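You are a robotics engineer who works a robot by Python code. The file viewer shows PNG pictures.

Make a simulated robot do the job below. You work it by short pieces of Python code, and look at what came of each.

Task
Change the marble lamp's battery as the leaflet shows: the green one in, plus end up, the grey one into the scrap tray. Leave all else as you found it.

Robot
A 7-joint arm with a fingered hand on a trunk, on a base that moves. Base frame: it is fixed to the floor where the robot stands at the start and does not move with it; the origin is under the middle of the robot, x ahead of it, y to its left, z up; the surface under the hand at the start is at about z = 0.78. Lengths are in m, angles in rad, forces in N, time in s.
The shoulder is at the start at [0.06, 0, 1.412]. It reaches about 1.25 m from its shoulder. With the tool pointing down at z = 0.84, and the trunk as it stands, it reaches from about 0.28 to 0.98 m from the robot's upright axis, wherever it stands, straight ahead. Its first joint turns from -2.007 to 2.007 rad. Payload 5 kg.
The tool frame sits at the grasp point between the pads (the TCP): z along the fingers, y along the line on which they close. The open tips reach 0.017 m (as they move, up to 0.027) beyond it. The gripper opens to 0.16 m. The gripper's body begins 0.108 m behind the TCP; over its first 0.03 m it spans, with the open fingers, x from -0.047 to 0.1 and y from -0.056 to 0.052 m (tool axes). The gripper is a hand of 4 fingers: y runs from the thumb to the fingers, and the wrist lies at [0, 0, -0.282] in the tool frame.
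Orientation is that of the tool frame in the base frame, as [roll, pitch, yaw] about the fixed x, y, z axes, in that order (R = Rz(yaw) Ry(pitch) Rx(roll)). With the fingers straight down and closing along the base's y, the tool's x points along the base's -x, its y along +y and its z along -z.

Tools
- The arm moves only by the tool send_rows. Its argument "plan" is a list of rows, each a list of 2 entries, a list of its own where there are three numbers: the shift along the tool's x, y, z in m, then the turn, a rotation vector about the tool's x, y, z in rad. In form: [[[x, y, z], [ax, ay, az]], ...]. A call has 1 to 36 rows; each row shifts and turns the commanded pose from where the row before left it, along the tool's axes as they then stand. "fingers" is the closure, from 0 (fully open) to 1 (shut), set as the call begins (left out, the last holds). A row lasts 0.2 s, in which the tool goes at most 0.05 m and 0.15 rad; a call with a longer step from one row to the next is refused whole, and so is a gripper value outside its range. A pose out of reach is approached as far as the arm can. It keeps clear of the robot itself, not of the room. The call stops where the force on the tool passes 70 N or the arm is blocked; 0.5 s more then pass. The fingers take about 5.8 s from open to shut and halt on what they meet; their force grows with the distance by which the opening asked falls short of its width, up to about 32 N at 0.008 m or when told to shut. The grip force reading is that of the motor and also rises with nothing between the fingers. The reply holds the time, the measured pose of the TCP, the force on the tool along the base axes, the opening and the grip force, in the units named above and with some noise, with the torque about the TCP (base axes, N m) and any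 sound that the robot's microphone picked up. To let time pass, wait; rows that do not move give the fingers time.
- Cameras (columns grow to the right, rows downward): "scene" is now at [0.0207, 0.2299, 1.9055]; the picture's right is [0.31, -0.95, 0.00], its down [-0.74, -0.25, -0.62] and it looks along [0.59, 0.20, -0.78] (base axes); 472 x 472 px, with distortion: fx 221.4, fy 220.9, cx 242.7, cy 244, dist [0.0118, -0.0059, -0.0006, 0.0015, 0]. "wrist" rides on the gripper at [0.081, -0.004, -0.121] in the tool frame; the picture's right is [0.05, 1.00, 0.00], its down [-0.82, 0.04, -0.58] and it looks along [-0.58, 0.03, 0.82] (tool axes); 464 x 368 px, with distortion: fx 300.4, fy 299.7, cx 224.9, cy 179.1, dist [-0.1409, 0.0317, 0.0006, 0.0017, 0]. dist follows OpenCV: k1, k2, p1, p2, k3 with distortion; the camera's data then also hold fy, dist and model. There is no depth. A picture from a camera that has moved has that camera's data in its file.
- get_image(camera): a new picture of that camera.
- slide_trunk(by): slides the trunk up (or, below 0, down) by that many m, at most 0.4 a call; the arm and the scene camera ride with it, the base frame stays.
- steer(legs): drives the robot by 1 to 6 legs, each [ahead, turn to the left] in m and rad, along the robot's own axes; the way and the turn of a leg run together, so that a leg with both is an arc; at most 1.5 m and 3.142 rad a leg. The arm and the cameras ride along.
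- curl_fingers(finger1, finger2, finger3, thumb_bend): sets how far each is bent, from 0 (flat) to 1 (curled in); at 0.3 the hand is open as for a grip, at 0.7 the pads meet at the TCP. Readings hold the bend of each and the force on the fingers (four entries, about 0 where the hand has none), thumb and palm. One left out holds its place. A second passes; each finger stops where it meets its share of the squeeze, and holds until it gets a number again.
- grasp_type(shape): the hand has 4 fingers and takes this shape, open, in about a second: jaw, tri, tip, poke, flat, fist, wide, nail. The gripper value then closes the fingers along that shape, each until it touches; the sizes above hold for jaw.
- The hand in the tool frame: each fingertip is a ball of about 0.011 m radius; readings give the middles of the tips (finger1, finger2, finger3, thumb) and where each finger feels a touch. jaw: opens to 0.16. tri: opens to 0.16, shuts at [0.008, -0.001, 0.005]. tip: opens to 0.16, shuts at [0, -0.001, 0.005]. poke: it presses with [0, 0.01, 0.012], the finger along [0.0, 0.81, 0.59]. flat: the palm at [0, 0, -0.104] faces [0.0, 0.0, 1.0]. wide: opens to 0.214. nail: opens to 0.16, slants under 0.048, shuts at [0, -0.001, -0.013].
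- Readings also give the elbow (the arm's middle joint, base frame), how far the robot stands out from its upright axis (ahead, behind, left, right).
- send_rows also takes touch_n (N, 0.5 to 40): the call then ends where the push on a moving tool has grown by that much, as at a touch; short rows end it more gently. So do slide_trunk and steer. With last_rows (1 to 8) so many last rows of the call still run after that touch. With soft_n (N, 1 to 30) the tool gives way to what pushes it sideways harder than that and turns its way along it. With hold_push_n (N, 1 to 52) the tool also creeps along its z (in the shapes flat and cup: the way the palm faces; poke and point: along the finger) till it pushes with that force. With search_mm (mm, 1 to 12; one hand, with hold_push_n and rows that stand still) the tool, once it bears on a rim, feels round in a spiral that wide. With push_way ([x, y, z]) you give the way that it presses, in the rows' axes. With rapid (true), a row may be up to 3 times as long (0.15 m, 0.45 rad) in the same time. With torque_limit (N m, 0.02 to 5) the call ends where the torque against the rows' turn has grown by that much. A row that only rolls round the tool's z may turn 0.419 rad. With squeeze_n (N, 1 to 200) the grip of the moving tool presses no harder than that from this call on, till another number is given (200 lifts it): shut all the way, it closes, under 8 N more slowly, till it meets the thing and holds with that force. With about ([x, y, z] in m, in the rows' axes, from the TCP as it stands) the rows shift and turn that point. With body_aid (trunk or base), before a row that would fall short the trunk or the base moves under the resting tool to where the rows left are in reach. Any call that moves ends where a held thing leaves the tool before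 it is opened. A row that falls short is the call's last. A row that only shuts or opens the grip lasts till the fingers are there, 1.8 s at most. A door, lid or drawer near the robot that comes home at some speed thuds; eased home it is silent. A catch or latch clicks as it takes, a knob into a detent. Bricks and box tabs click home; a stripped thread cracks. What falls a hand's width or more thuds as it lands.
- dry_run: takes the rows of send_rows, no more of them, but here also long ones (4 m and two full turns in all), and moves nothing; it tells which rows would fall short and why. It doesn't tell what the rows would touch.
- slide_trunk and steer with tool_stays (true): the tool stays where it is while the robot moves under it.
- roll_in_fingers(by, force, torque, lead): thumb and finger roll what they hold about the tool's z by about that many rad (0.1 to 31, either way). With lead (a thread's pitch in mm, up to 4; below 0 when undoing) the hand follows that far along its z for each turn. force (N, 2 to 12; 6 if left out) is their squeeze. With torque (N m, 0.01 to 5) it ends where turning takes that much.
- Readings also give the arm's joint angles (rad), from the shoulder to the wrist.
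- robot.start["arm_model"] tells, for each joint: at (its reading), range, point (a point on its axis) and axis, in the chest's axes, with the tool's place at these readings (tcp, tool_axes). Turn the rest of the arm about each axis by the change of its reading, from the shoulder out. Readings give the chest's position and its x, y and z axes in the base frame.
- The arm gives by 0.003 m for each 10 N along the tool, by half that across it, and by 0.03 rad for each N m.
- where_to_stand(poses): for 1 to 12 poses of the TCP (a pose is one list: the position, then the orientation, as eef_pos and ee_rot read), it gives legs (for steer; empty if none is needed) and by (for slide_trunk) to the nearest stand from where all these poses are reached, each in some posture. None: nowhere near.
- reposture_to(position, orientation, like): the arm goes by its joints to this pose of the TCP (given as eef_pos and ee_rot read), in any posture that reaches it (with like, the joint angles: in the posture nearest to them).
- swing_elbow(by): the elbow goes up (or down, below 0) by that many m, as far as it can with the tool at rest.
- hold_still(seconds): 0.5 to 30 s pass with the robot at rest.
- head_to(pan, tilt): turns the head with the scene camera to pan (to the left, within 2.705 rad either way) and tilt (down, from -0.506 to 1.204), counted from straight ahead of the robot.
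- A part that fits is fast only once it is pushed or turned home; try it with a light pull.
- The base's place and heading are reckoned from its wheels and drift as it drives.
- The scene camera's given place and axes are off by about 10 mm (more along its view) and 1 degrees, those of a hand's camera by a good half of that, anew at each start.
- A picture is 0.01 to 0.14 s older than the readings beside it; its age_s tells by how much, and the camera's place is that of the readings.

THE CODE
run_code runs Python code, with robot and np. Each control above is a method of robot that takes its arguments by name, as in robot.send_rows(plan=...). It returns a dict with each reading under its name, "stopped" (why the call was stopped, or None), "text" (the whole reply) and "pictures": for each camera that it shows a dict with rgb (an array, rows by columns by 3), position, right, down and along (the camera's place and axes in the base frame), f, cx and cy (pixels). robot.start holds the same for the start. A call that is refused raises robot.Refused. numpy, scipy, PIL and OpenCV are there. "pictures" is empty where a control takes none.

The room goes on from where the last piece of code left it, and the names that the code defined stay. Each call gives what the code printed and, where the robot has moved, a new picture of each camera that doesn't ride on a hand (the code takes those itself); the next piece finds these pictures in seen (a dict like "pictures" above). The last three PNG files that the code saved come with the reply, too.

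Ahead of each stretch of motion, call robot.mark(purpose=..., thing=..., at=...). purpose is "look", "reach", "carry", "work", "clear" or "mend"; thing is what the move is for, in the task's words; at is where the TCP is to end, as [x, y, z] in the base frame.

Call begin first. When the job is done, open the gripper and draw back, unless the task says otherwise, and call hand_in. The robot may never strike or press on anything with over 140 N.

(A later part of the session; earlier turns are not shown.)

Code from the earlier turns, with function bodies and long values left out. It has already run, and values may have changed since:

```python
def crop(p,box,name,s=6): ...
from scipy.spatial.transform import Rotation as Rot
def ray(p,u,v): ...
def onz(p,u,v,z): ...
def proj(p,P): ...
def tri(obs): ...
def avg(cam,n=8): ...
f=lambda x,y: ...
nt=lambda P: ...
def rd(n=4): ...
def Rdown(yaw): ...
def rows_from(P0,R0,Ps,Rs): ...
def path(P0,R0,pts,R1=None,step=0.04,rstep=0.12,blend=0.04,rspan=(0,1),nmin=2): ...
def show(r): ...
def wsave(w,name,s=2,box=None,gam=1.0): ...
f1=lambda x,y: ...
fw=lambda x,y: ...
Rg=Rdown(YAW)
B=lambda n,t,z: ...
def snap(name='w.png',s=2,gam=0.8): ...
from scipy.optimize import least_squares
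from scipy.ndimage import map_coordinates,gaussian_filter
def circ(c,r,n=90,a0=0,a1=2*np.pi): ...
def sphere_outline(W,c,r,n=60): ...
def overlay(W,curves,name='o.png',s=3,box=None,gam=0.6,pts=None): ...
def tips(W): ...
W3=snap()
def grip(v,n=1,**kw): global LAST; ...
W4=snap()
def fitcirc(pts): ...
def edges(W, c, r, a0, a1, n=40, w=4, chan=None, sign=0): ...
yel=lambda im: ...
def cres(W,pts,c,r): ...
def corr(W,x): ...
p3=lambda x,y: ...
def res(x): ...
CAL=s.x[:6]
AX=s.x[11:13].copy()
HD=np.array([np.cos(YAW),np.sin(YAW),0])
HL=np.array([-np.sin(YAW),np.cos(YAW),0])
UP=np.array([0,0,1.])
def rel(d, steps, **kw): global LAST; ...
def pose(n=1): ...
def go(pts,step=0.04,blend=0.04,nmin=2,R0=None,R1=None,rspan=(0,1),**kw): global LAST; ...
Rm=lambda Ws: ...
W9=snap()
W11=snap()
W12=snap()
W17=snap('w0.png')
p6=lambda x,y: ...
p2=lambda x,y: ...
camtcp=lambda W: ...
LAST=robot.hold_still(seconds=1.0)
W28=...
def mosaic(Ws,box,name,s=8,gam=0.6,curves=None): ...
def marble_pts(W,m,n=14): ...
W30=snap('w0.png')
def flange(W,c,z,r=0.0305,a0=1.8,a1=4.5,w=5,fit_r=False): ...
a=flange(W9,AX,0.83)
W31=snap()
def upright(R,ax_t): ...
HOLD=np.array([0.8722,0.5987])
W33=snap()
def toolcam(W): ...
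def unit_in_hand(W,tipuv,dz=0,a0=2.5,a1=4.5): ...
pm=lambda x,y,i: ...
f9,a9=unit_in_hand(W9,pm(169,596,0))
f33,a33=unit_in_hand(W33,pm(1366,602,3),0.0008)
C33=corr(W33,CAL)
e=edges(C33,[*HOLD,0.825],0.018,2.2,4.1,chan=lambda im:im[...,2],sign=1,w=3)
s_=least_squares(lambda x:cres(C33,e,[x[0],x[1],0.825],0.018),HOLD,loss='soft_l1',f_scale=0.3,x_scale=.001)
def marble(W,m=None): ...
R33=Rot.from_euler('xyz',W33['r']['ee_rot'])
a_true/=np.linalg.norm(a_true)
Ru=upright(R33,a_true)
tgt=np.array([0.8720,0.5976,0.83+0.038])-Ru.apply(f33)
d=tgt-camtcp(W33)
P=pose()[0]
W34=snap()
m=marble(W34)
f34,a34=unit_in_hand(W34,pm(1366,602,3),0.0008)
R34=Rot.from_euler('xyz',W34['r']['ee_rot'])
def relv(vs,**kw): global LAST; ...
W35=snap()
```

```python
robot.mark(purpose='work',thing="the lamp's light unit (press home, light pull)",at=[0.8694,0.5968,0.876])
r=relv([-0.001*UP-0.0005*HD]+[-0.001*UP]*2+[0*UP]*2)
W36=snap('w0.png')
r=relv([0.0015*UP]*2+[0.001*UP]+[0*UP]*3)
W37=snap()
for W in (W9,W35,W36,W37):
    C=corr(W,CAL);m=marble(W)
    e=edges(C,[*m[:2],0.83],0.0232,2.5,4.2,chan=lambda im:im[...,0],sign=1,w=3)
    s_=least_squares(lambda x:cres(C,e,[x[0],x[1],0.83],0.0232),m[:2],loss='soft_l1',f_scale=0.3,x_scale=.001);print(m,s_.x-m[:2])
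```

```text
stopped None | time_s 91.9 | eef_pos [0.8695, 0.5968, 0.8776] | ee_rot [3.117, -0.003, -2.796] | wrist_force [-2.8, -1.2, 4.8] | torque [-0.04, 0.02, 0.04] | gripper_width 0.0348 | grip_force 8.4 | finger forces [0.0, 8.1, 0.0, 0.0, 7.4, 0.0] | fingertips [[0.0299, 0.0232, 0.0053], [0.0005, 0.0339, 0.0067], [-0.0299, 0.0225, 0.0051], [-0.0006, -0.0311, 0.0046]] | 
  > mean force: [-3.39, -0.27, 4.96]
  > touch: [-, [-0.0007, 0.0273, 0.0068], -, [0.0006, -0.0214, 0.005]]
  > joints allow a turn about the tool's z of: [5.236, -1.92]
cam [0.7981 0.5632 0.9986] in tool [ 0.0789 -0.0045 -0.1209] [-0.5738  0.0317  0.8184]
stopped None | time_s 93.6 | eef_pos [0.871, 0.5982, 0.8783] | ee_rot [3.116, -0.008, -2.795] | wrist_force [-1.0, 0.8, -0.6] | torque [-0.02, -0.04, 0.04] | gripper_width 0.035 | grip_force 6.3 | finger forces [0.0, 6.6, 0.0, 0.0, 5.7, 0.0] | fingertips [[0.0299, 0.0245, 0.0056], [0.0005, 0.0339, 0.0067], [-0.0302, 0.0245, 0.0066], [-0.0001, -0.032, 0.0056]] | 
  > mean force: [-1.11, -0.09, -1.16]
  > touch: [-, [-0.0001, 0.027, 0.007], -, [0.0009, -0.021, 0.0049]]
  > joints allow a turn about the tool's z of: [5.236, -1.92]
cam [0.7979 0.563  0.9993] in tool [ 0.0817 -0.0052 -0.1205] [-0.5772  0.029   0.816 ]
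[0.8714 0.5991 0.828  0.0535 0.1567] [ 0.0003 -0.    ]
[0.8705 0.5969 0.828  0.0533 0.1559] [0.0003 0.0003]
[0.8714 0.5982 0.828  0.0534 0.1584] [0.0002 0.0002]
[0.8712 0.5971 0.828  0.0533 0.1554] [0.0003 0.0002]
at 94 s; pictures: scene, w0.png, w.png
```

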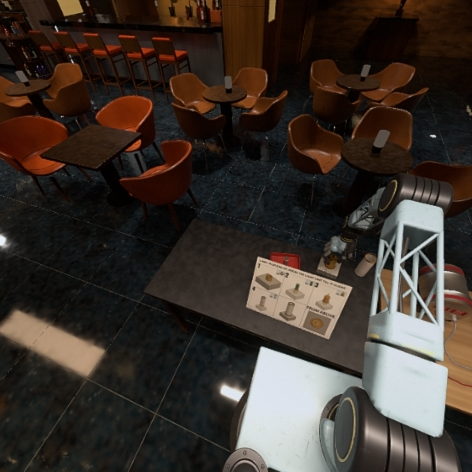

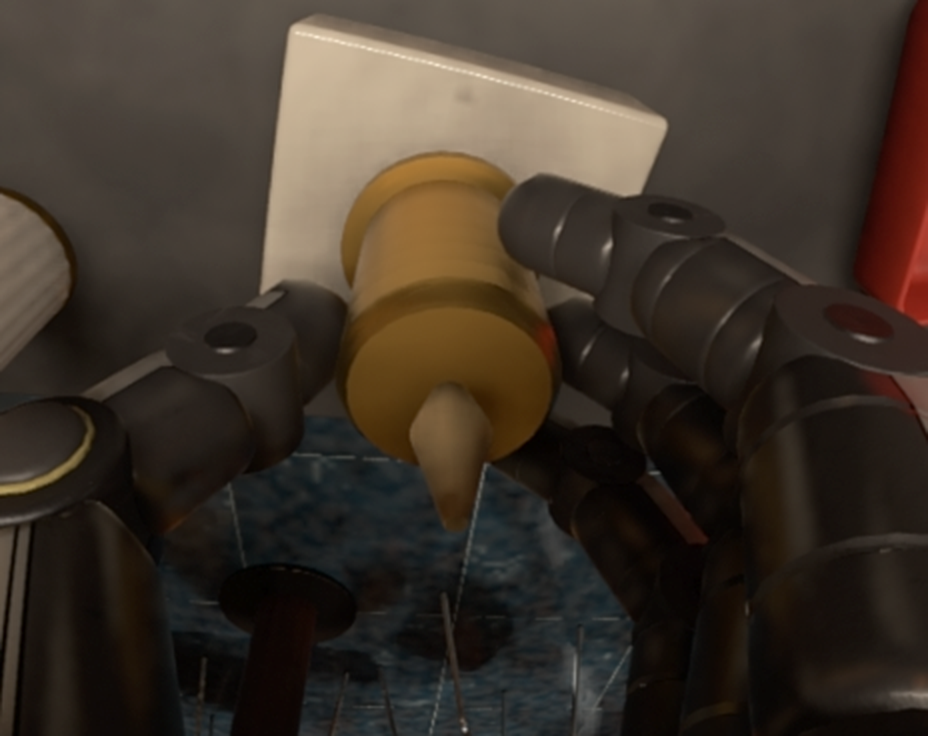

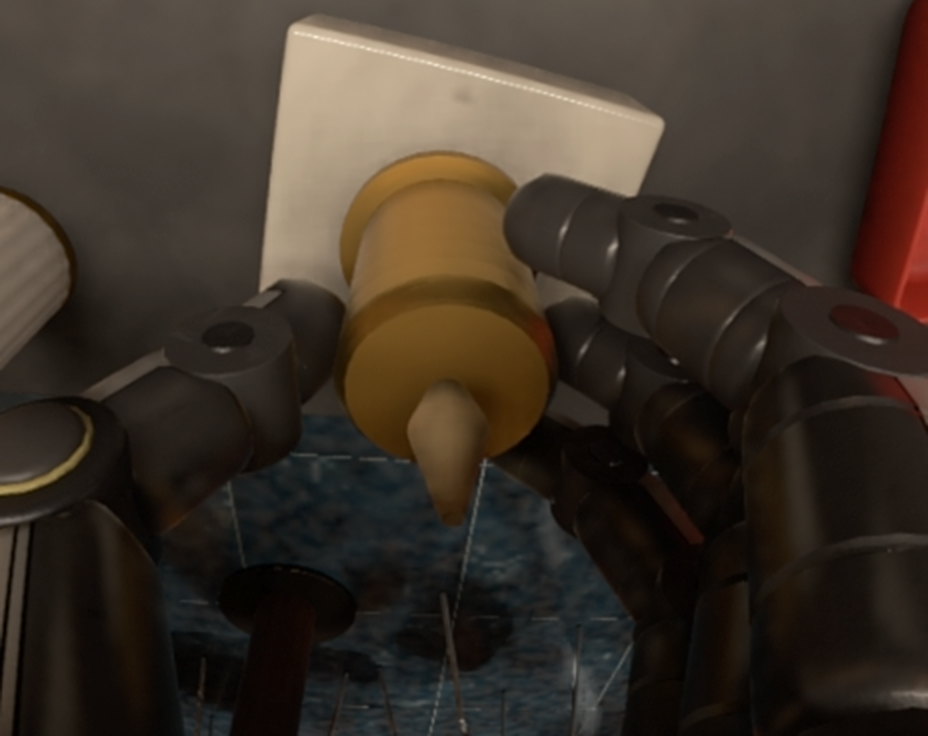

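```python
r=relv([0.001*UP,0.0008*UP]+[0*UP]*3)
W38=snap()
for W in (W38,):
    C=corr(W,CAL);m=marble(W)
    e=edges(C,[*m[:2],0.83],0.0232,2.5,4.2,chan=lambda im:im[...,0],sign=1,w=3)
    s_=least_squares(lambda x:cres(C,e,[x[0],x[1],0.83],0.0232),m[:2],loss='soft_l1',f_scale=0.3,x_scale=.001);print(m,s_.x-m[:2])
```

```text
stopped None | time_s 94.7 | eef_pos [0.8702, 0.5973, 0.8784] | ee_rot [3.116, -0.008, -2.793] | wrist_force [-0.7, 0.7, -4.1] | torque [0.03, 0.04, 0.0] | gripper_width 0.035 | grip_force 6.0 | finger forces [0.0, 5.9, 0.0, 0.0, 4.6, 0.0] | fingertips [[0.0299, 0.0245, 0.0056], [-0.0007, 0.0352, 0.0087], [-0.0302, 0.0245, 0.0066], [-0.0001, -0.032, 0.0056]] | 
  > mean force: [-1.4, 0.93, -3.99]
  > touch: [-, [-0.0011, 0.0267, 0.007], -, [0.0009, -0.0201, 0.0054]]
  > joints allow a turn about the tool's z of: [5.236, -1.92]
cam [0.7984 0.5634 0.9998] in tool [ 0.08   -0.0042 -0.1209] [-0.577   0.03    0.8162]
[0.8712 0.5979 0.828  0.0531 0.1561] [0.0004 0.0003]
at 95 s; pictures: scene, w.png
```

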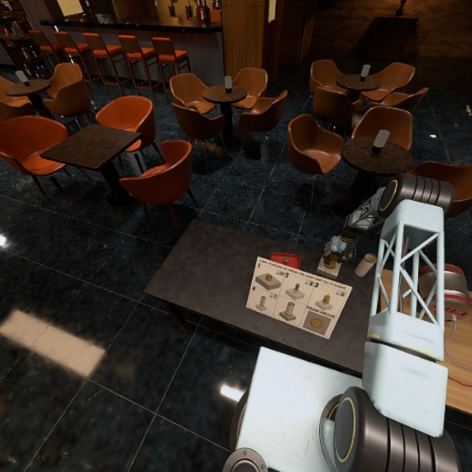

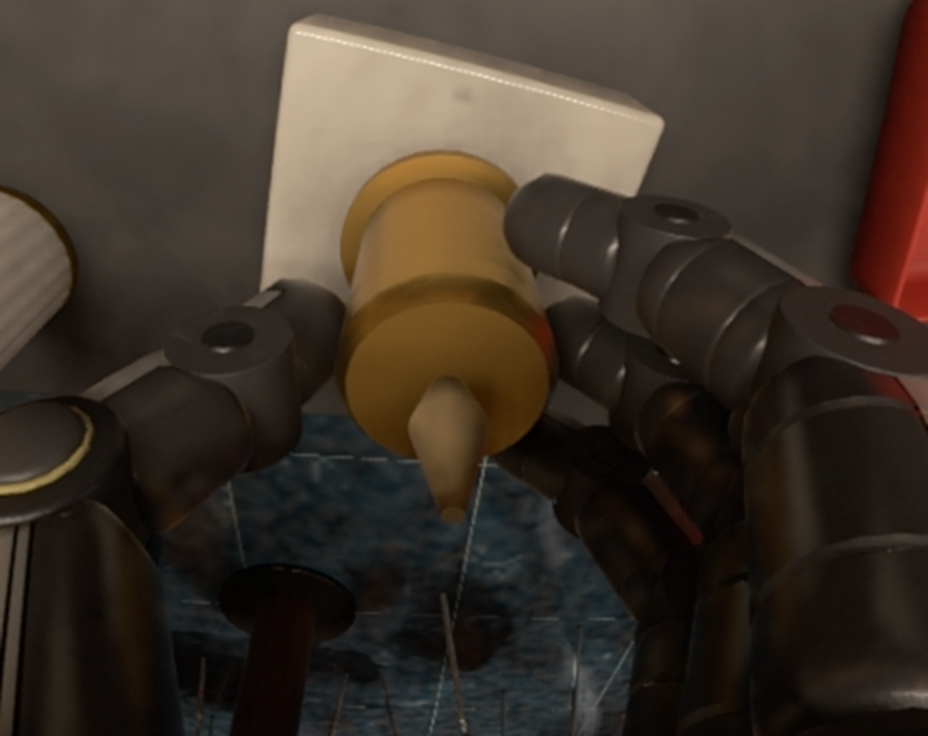

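```python
robot.mark(purpose='clear',thing="the lamp's light unit",at=[0.870,0.597,0.98])
grip(0.55)
W39=snap('w0.png')
G_S2=np.array([0.9444,0.442,0.911])+0.0055*HD+0.0008*HL
robot.mark(purpose='reach',thing="the lamp's shade",at=G_S2.tolist())
P=pose()[0]
go([[P[0],P[1],1.0],[G_S2[0],G_S2[1],1.0],G_S2],blend=0.04,step=0.035,R0=Rm([W34,W37,W38,W39]),rspan=(0.15,0.7),fingers=0.44)
W40=snap()
def rim(W,c,z):
    C=corr(W,CAL);c=np.array(c[:2],float)
    for it in range(2):
        w=6 if it==0 else 2.5
        e=edges(C,[*c,z],0.0288,-1.3,1.3,chan=yel,sign=-1,w=w);ei=edges(C,[*c,z],0.0242,1.9,4.4,chan=yel,sign=1,w=w)
        s_=least_squares(lambda x:np.r_[cres(C,e,[x[0],x[1],z],0.0288),cres(C,ei,[x[0],x[1],z],0.0242)],c,loss='soft_l1',f_scale=0.3,x_scale=.001);c=s_.x
    R=Rot.from_euler('xyz',W['r']['ee_rot']);t=R.inv().apply(np.r_[c,z]-camtcp(W))
    print('rim',c,round(np.std(s_.fun),2),'in tool',t);return t
rim(W3,AX,0.9831);rim(W4,AX,0.9831);rim(W40,G_S2,0.9376)
```

```text
stopped None | time_s 96.4 | eef_pos [0.8706, 0.5968, 0.8798] | ee_rot [3.116, -0.008, -2.795] | wrist_force [-0.4, -0.1, 0.2] | torque [-0.04, 0.01, 0.01] | gripper_width 0.0719 | grip_force 0.0 | finger forces [0.0, 0.0, 0.1, 0.0, 0.1, 0.0] | fingertips [[0.0303, 0.046, 0.0067], [0.0002, 0.0485, 0.0059], [-0.0304, 0.0459, 0.0058], [0.0006, -0.0491, 0.0039]] | 
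  > mean force: [-0.39, 0.18, -1.2]
  > joints allow a turn about the tool's z of: [5.236, -1.92]
cam [0.7987 0.564  1.0018] in tool [ 0.0797 -0.0033 -0.1215] [-0.5762  0.0293  0.8168]
stopped None | time_s 99.5 | eef_pos [0.9488, 0.4437, 0.9125] | ee_rot [-3.141, -0.001, -2.794] | wrist_force [0.1, 0.1, -0.1] | torque [0.02, -0.01, -0.04] | gripper_width 0.0894 | grip_force 0.0 | finger forces [0.0, 0.1, 0.0, 0.1, 0.0, 0.0] | fingertips [[0.0304, 0.055, 0.0064], [0.0004, 0.0551, 0.0069], [-0.0305, 0.0556, 0.0077], [-0.0001, -0.0574, 0.0039]] | 
  > joints allow a turn about the tool's z of: [5.411, -1.745]
cam [0.8748 0.4134 1.0341] in tool [ 0.08   -0.0034 -0.1215] [-0.5773  0.0296  0.8161]
rim [0.8709 0.5985] 0.51 in tool [-0.0068 -0.0003 -0.0272]
rim [0.8724 0.597 ] 0.54 in tool [-0.0076 -0.0021 -0.027 ]
rim [0.9512 0.4435] 0.43 in tool [-0.0029 -0.0015 -0.0257]
at 99 s; pictures: scene, w0.png, w.png
```

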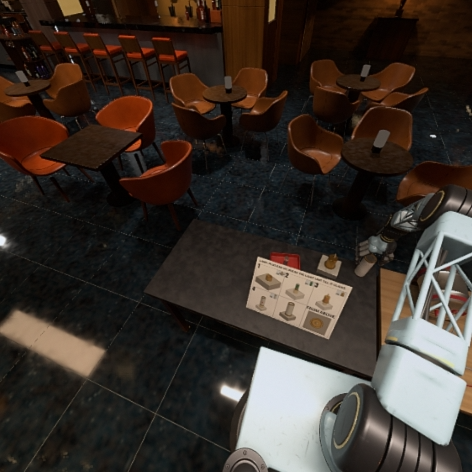

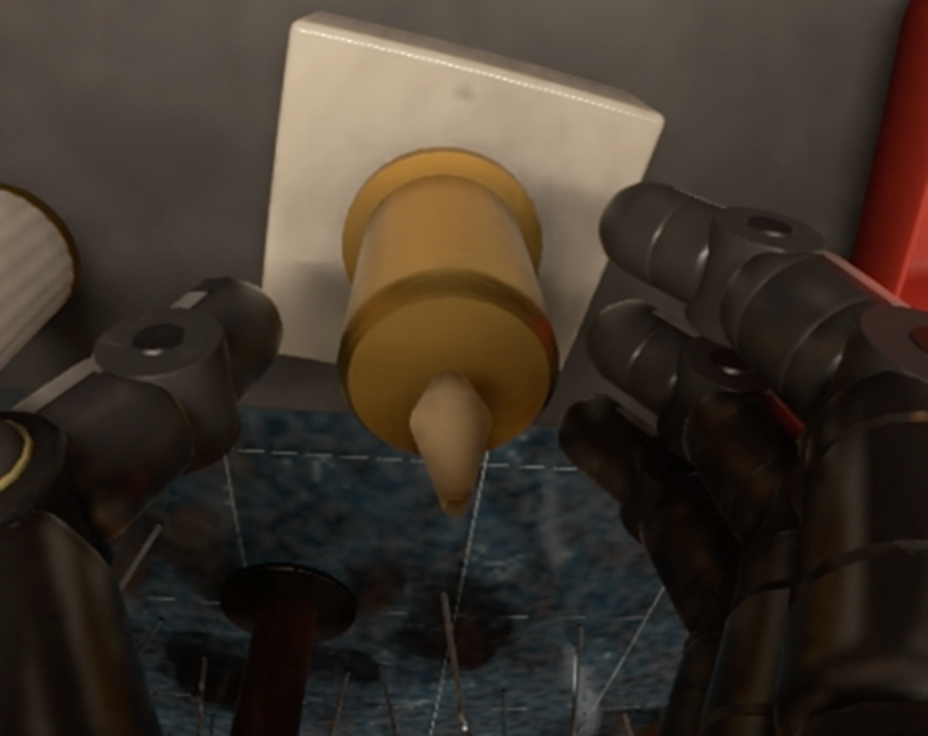

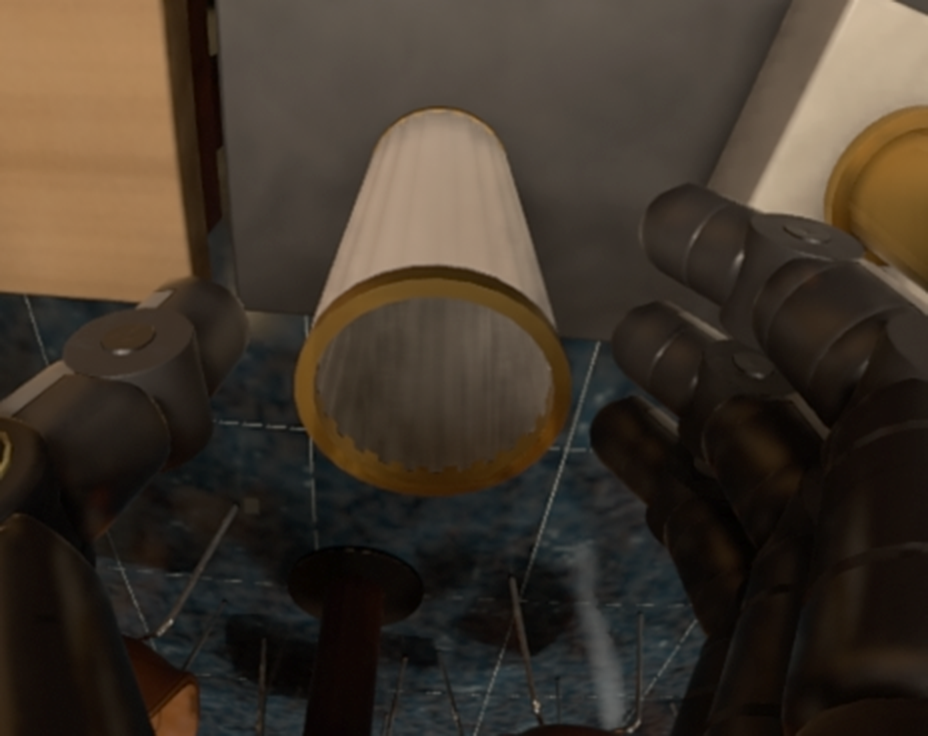

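```python
grip(1,1,squeeze_n=8)
if LAST['grip_force']<5:
    LAST=robot.hold_still(seconds=0.8);show(LAST)
fc=fitcirc(LAST['fingertips']);print(fc)
W41=snap('w0.png')
if LAST['finger forces'][4]>3:
    T_S=np.array([0.8685,0.5990,0.958])
    robot.mark(purpose='carry',thing="the lamp's shade, over the light unit",at=T_S.tolist())
    P=pose()[0]
    go([[P[0],P[1],1.10],[T_S[0],T_S[1],1.10],[T_S[0],T_S[1],1.05]],blend=[0.07,0.025],step=0.035)
    W42=snap()
    mosaic([W40,W41,W42],(140,40,300,260),'m.png',3)
```

```text
stopped None | time_s 103.3 | eef_pos [0.9489, 0.4438, 0.9124] | ee_rot [-3.139, -0.001, -2.794] | wrist_force [-0.7, 0.3, 0.1] | torque [0.03, -0.01, 0.03] | gripper_width 0.0413 | grip_force 7.9 | finger forces [3.9, 1.5, 1.9, 0.0, 7.3, 0.0] | fingertips [[0.0305, 0.0144, 0.0076], [0.0007, 0.034, 0.0061], [-0.0302, 0.0218, 0.0064], [-0.0003, -0.0405, 0.0036]] | 
  > mean force: [0.06, 0.07, 0.2]
  > touch: [[0.023, 0.0099, 0.0067], [0.0001, 0.025, 0.0064], [-0.0227, 0.0169, 0.0059], [0.0, -0.0305, 0.0045]]
  > joints allow a turn about the tool's z of: [5.411, -1.745]
(array([-0.0024, -0.0032,  0.0374]), array([ 0., -0.,  0., -0.]))
cam [0.8748 0.4135 1.0339] in tool [ 0.0801 -0.0036 -0.1214] [-0.5776  0.0312  0.8157]
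stopped None | time_s 106.4 | eef_pos [0.8697, 0.6026, 1.0484] | ee_rot [-3.137, -0.006, -2.795] | wrist_force [0.6, -0.8, -1.0] | torque [-0.02, 0.01, 0.05] | gripper_width 0.0413 | grip_force 7.9 | finger forces [4.2, 1.7, 2.0, 0.1, 7.7, 0.1] | fingertips [[0.0305, 0.0144, 0.0076], [0.0007, 0.034, 0.0061], [-0.0302, 0.0218, 0.0064], [-0.0003, -0.0405, 0.0036]] | 
  > touch: [[0.0227, 0.0099, 0.0065], [-0.0001, 0.0249, 0.0059], [-0.0228, 0.0164, 0.0058], [0.0003, -0.031, 0.0035]]
  > joints allow a turn about the tool's z of: [5.236, -2.094]
cam [0.7964 0.5704 1.17  ] in tool [ 0.0806 -0.0059 -0.1211] [-0.5778  0.0291  0.8157]
at 106 s; pictures: scene, w0.png, w.png, m.png
```

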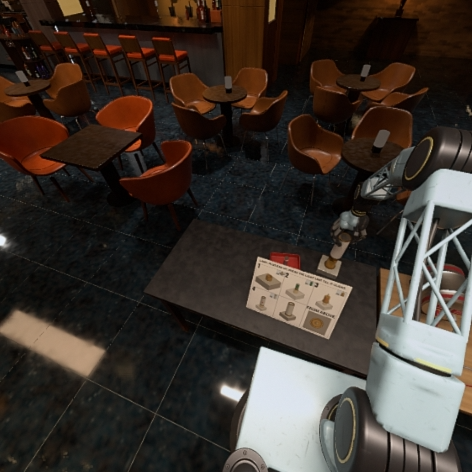

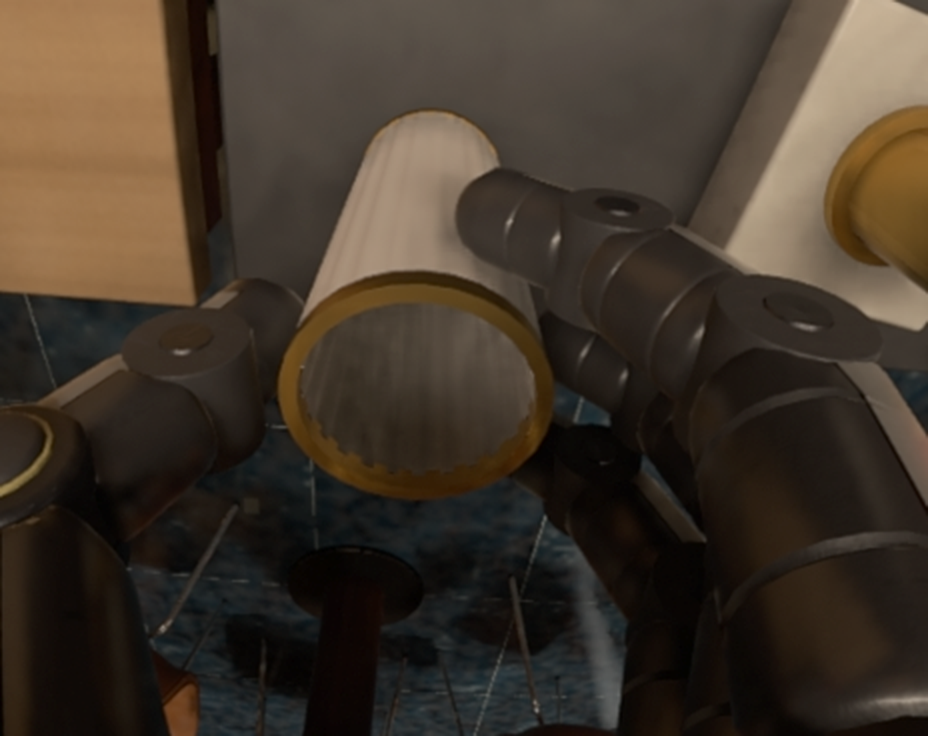

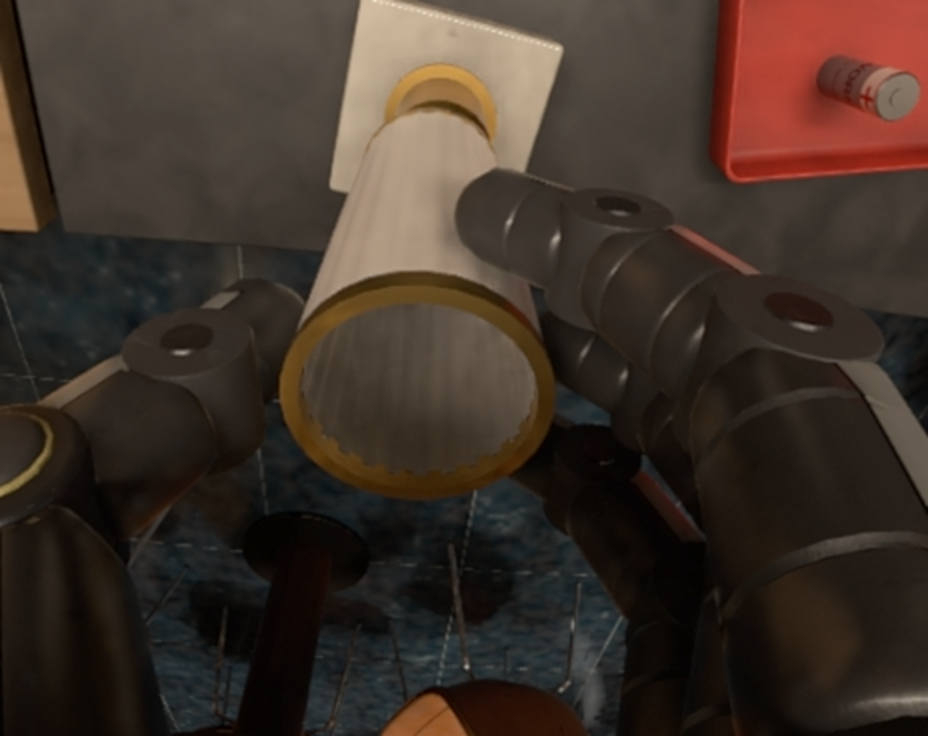

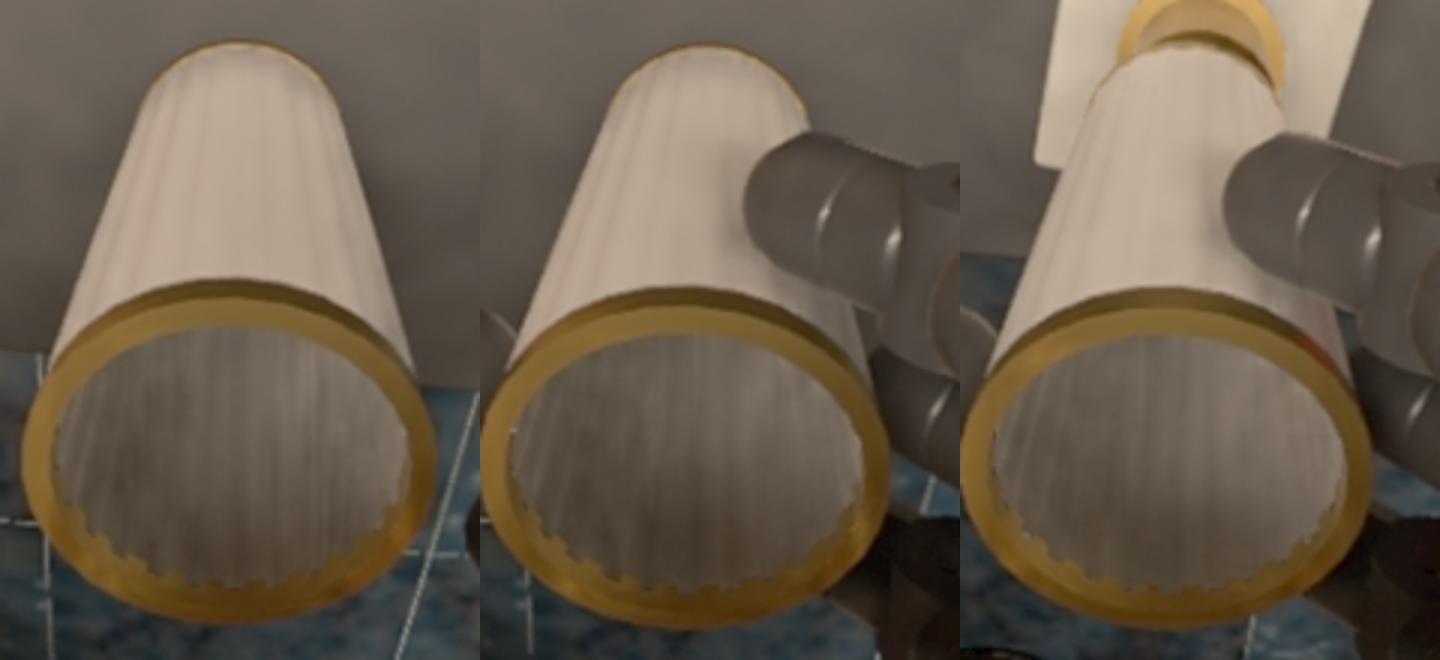

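```python
def shade_foot(W,z,c):
    C=corr(W,CAL);c=np.array(c[:2],float)
    for it in range(2):
        e=edges(C,[*c,z],0.0275,2.1,4.2,chan=lambda im:im[...,2],sign=-1,w=4 if it==0 else 2)
        s_=least_squares(lambda x:cres(C,e,[x[0],x[1],z],0.0275),c,loss='soft_l1',f_scale=0.3,x_scale=.001);c=s_.x
    R=Rot.from_euler('xyz',W['r']['ee_rot']);print('foot',c,round(np.std(s_.fun),2),'tool',R.inv().apply(np.r_[c,z]-camtcp(W)));return c
s3=shade_foot(W3,0.834,HOLD);m3=marble(W3);print(m3,s3-m3[:2])
shade_foot(W40,0.789,camtcp(W40)+0.003*HD);shade_foot(W41,0.789,camtcp(W41)+0.003*HD-0.003*HL)
z42=0.789+camtcp(W42)[2]-camtcp(W41)[2]
s42=shade_foot(W42,z42,camtcp(W42)+0.004*HD-0.004*HL)
m42=marble(W42);print(m42);fl=flange(W42,HOLD,0.83,a0=2.0,a1=4.3,w=3);print('ref flange-marble',a[:2]-marble(W9)[:2])
t42=rim(W42,camtcp(W42)+0.003*HD-0.004*HL,z42+0.9376-0.789)
err=m42[:2]-s42;print(err,err@HD[:2],err@HL[:2])
C=corr(W42,CAL);overlay(C,[circ([*m42[:2],z42],0.0275),circ([*m42[:2],0.83],0.0305),circ([*m42[:2],0.897],0.0232)],'o.png',10,(170,20,270,100))
```

```text
foot [0.8721 0.5987] 0.34 tool [-0.0081 -0.0005  0.1219]
[0.8719 0.5985 0.828  0.0538 0.1573] [0.0002 0.0003]
foot [0.9517 0.4437] 0.4 tool [-0.0035 -0.0014  0.1229]
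foot [0.954  0.4408] 0.44 tool [-0.0047 -0.0045  0.1227]
foot [0.8753 0.5956] 0.57 tool [-0.0049 -0.0057  0.1227]
[0.8724 0.5973 0.828  0.054  0.1556]
[0.8723 0.5974 0.0305] 0.1 in tool [-0.0033 -0.0026  0.2174]
ref flange-marble [0.0007 0.0005]
rim [0.8748 0.5973] 0.59 in tool [-0.0042 -0.0047 -0.0259]
[-0.0028  0.0016] -0.002124364707243951 0.002493949583270032
at 106 s; pictures: o.png
```

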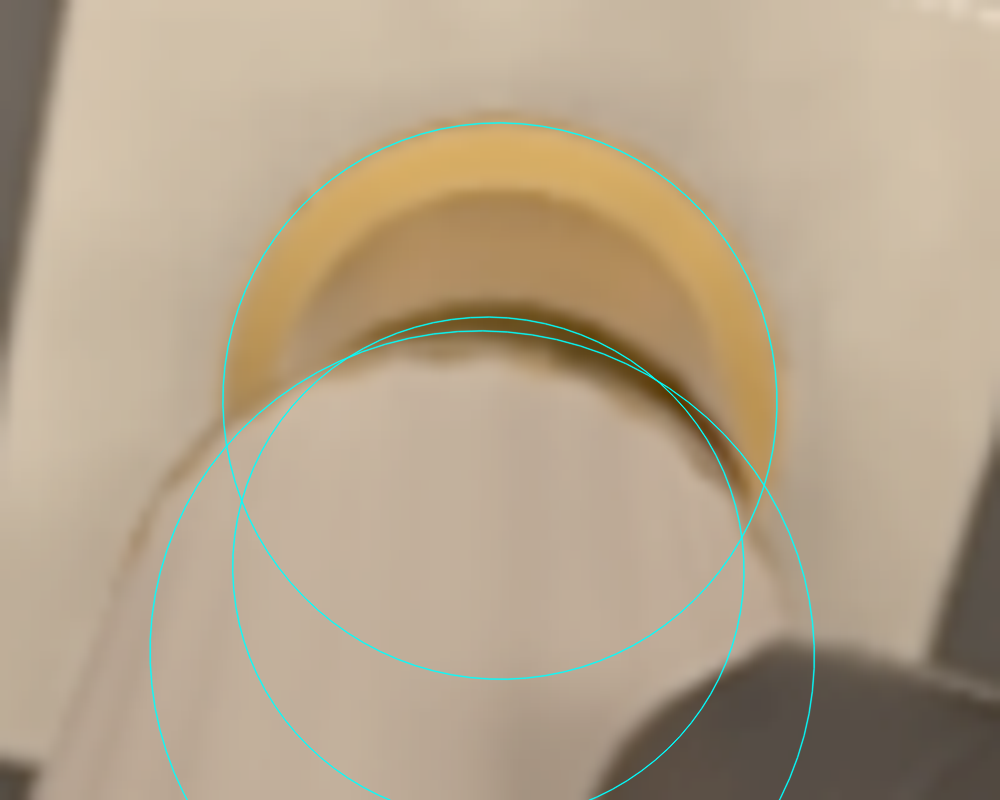

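```python
dl=-0.002*HD+0.0018*HL
r=relv([-0.0045*UP+dl/2]*2+[-0.005*UP]*15+[-0.003*UP]*5,touch_n=3)
W43=snap()
```

```text
stopped stopped in row 21: the force on the tool changed by as much as was asked; the commanded pose now lies on the row's line, as far along as the tool got | time_s 111.2 | eef_pos [0.8663, 0.6014, 0.9577] | ee_rot [-3.139, -0.006, -2.795] | wrist_force [-0.4, 0.9, -1.4] | torque [0.01, 0.05, -0.01] | gripper_width 0.0415 | grip_force 8.2 | finger forces [4.1, 1.8, 2.9, 0.1, 7.5, 0.0] | fingertips [[0.0305, 0.0144, 0.0076], [0.0007, 0.034, 0.0061], [-0.0299, 0.0208, 0.0052], [0.0007, -0.0425, 0.0039]] | 
  > touch: [[0.0226, 0.0099, 0.0069], [-0.0001, 0.0248, 0.0066], [-0.023, 0.0164, 0.0055], [-0.0009, -0.0311, 0.0038]]
  > joints allow a turn about the tool's z of: [5.236, -2.094]
  > stopped in row 21: the force on the tool changed by as much as was asked; the commanded pose now lies on the row's line, as far along as the tool got
cam [0.7948 0.5699 1.0801] in tool [ 0.0787 -0.0057 -0.1219] [-0.5793  0.03    0.8146]
at 111 s; pictures: scene, w.png
```

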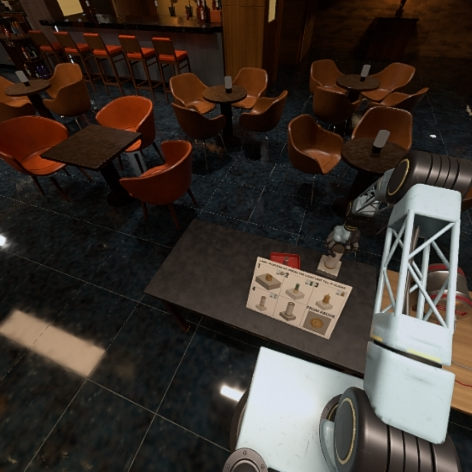

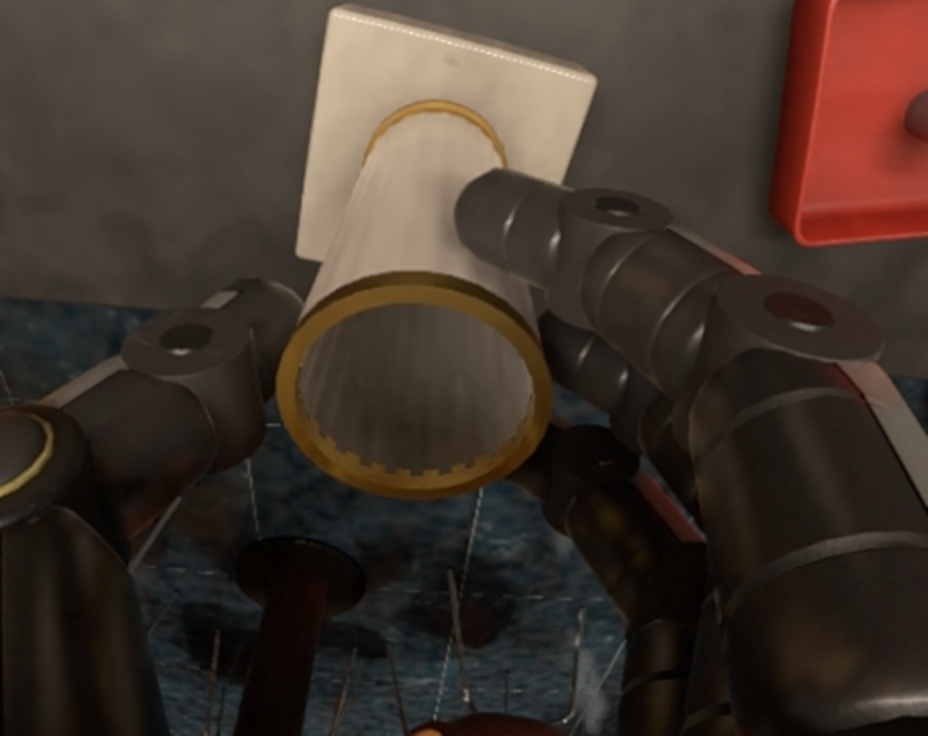

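```python
END=B(0.92,0.31,1.15)
robot.mark(purpose='clear',thing="the marble lamp",at=END.tolist())
grip(0.45)
W44=snap('w0.png')
m=marble(W44);print(m,shade_foot(W44,0.834,HOLD)-m[:2]);rim(W44,AX,0.9831)
P=pose()[0]
go([[P[0],P[1],1.11],END],blend=0.05,step=0.04,fingers=0.0)
W45=snap()
S6=avg('scene',8);crop(S6,(230,200,400,380),'a.png',6)
```

```text
stopped None | time_s 113.1 | eef_pos [0.8664, 0.6013, 0.9591] | ee_rot [-3.137, -0.004, -2.795] | wrist_force [0.1, -0.5, -0.5] | torque [0.0, 0.0, -0.01] | gripper_width 0.0918 | grip_force 0.1 | finger forces [0.0, 0.0, 0.0, 0.1, 0.1, 0.0] | fingertips [[0.0295, 0.0541, 0.006], [0.0007, 0.0558, 0.0065], [-0.0296, 0.0538, 0.0071], [-0.0006, -0.0617, 0.0035]] | 
  > mean force: [-0.22, 0.25, -0.13]
  > joints allow a turn about the tool's z of: [5.236, -2.094]
cam [0.7941 0.5692 1.0802] in tool [ 0.0794 -0.0062 -0.1208] [-0.5775  0.0314  0.8158]
foot [0.8733 0.5967] 0.29 tool [-0.0055 -0.0037  0.1238]
[0.8731 0.5974 0.828  0.0539 0.1579] [ 0.0002 -0.0008]
rim [0.8724 0.5966] 0.48 in tool [-0.0041 -0.0042 -0.0253]
stopped None | time_s 115.4 | eef_pos [0.7799, 0.5854, 1.1501] | ee_rot [-3.137, -0.001, -2.794] | wrist_force [-0.4, 0.5, 0.4] | torque [0.02, 0.0, -0.01] | gripper_width 0.1598 | grip_force 0.0 | finger forces [0.0, 0.0, 0.1, 0.0, 0.0, 0.1] | fingertips [[0.0299, 0.0895, 0.0067], [0.0007, 0.0906, 0.0059], [-0.0298, 0.0911, 0.006], [-0.0001, -0.0919, 0.0052]] | 
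  > joints allow a turn about the tool's z of: [5.411, -2.269]
cam [0.7044 0.5534 1.272 ] in tool [ 0.082  -0.0049 -0.1218] [-0.5755  0.0283  0.8173]
at 115 s; pictures: scene, w0.png, w.png, a.png
```

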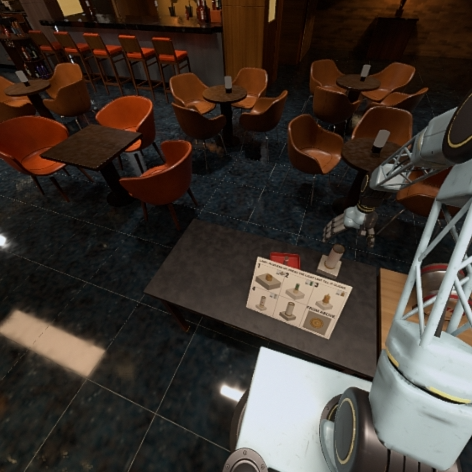

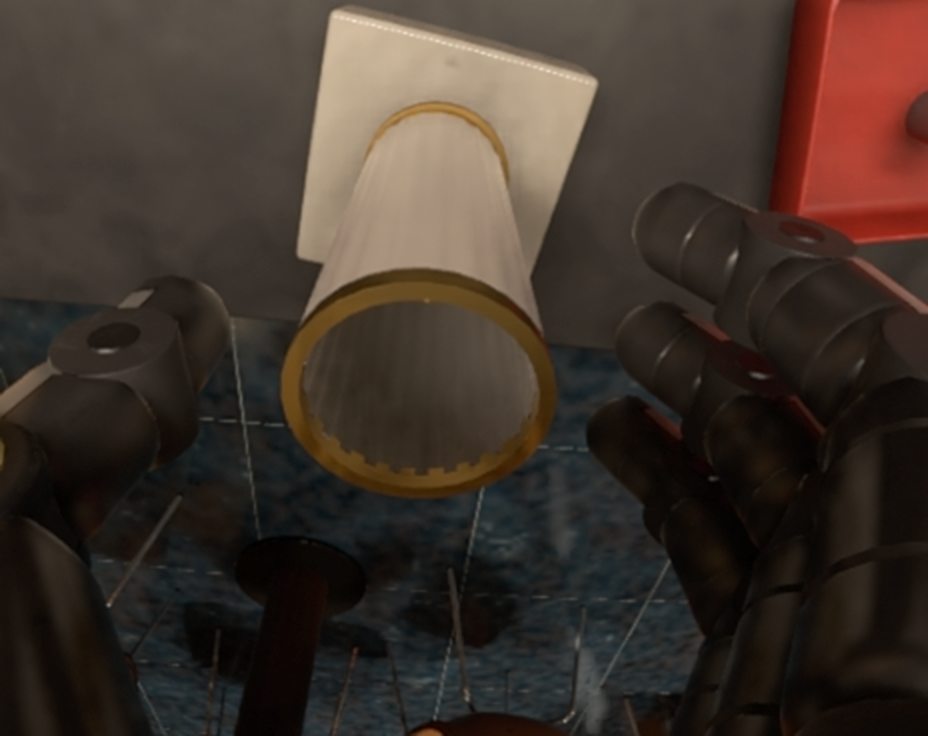

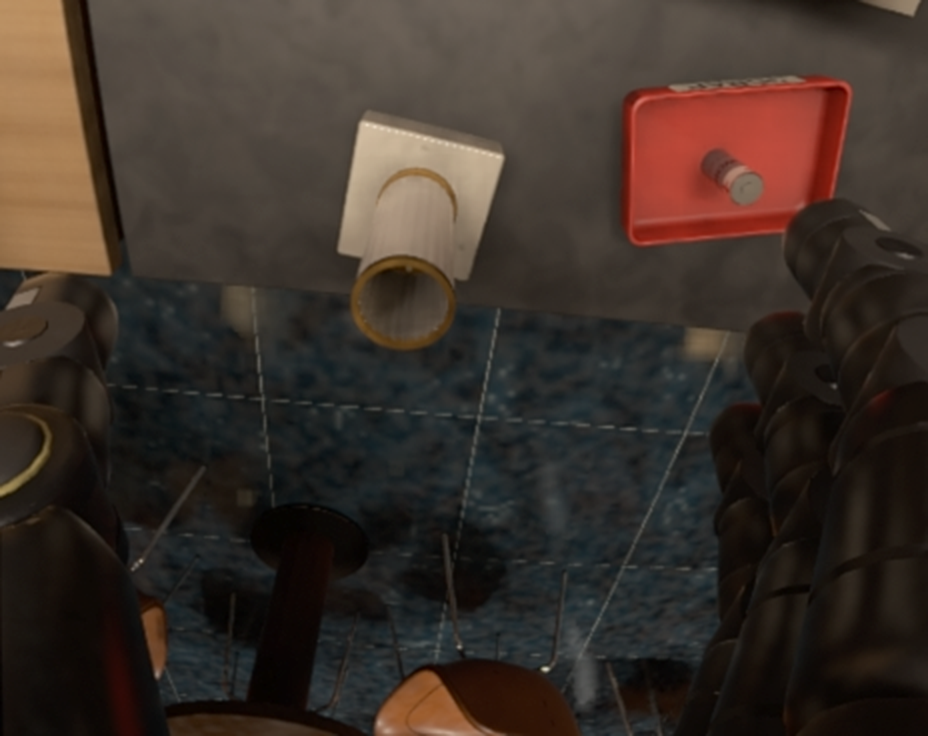

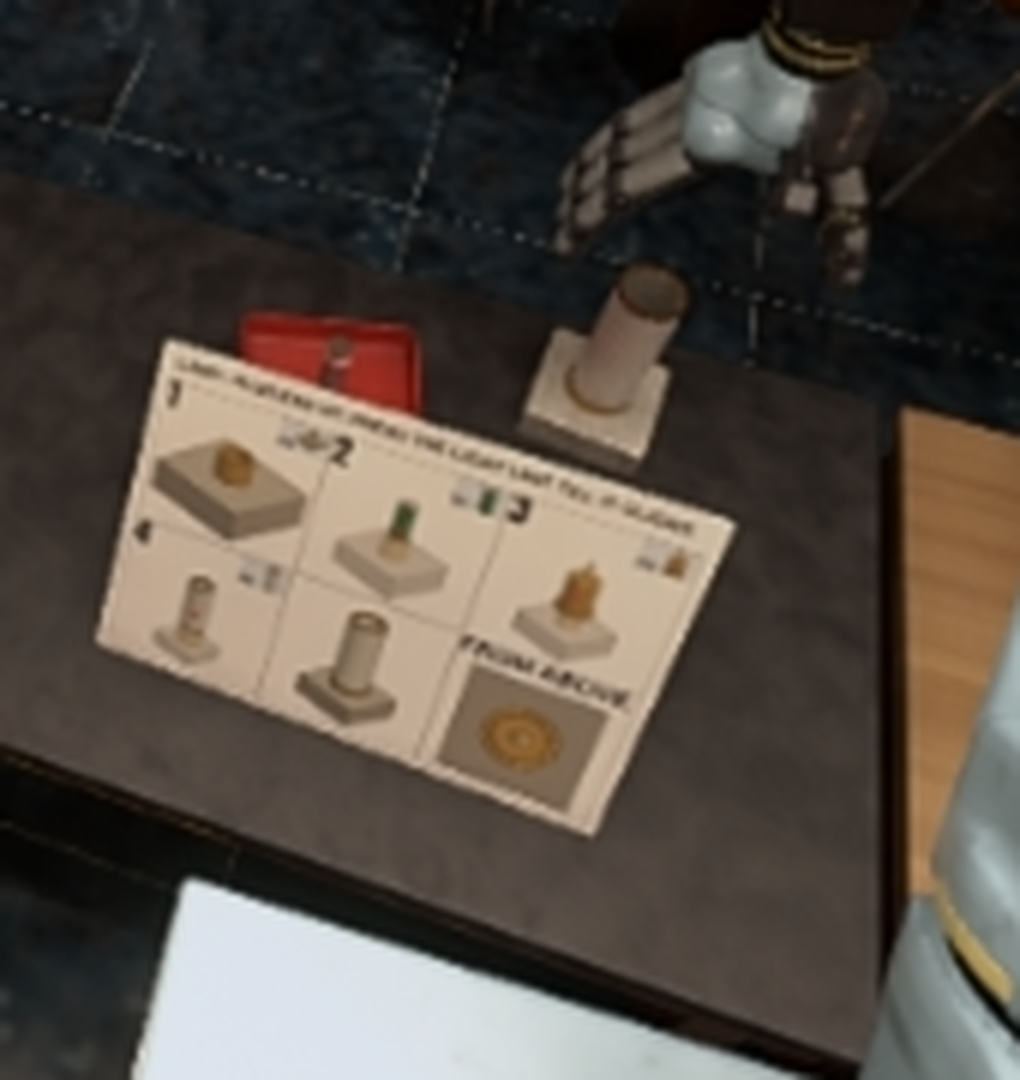

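Request:
hand_in()

```text
Handed in.
```

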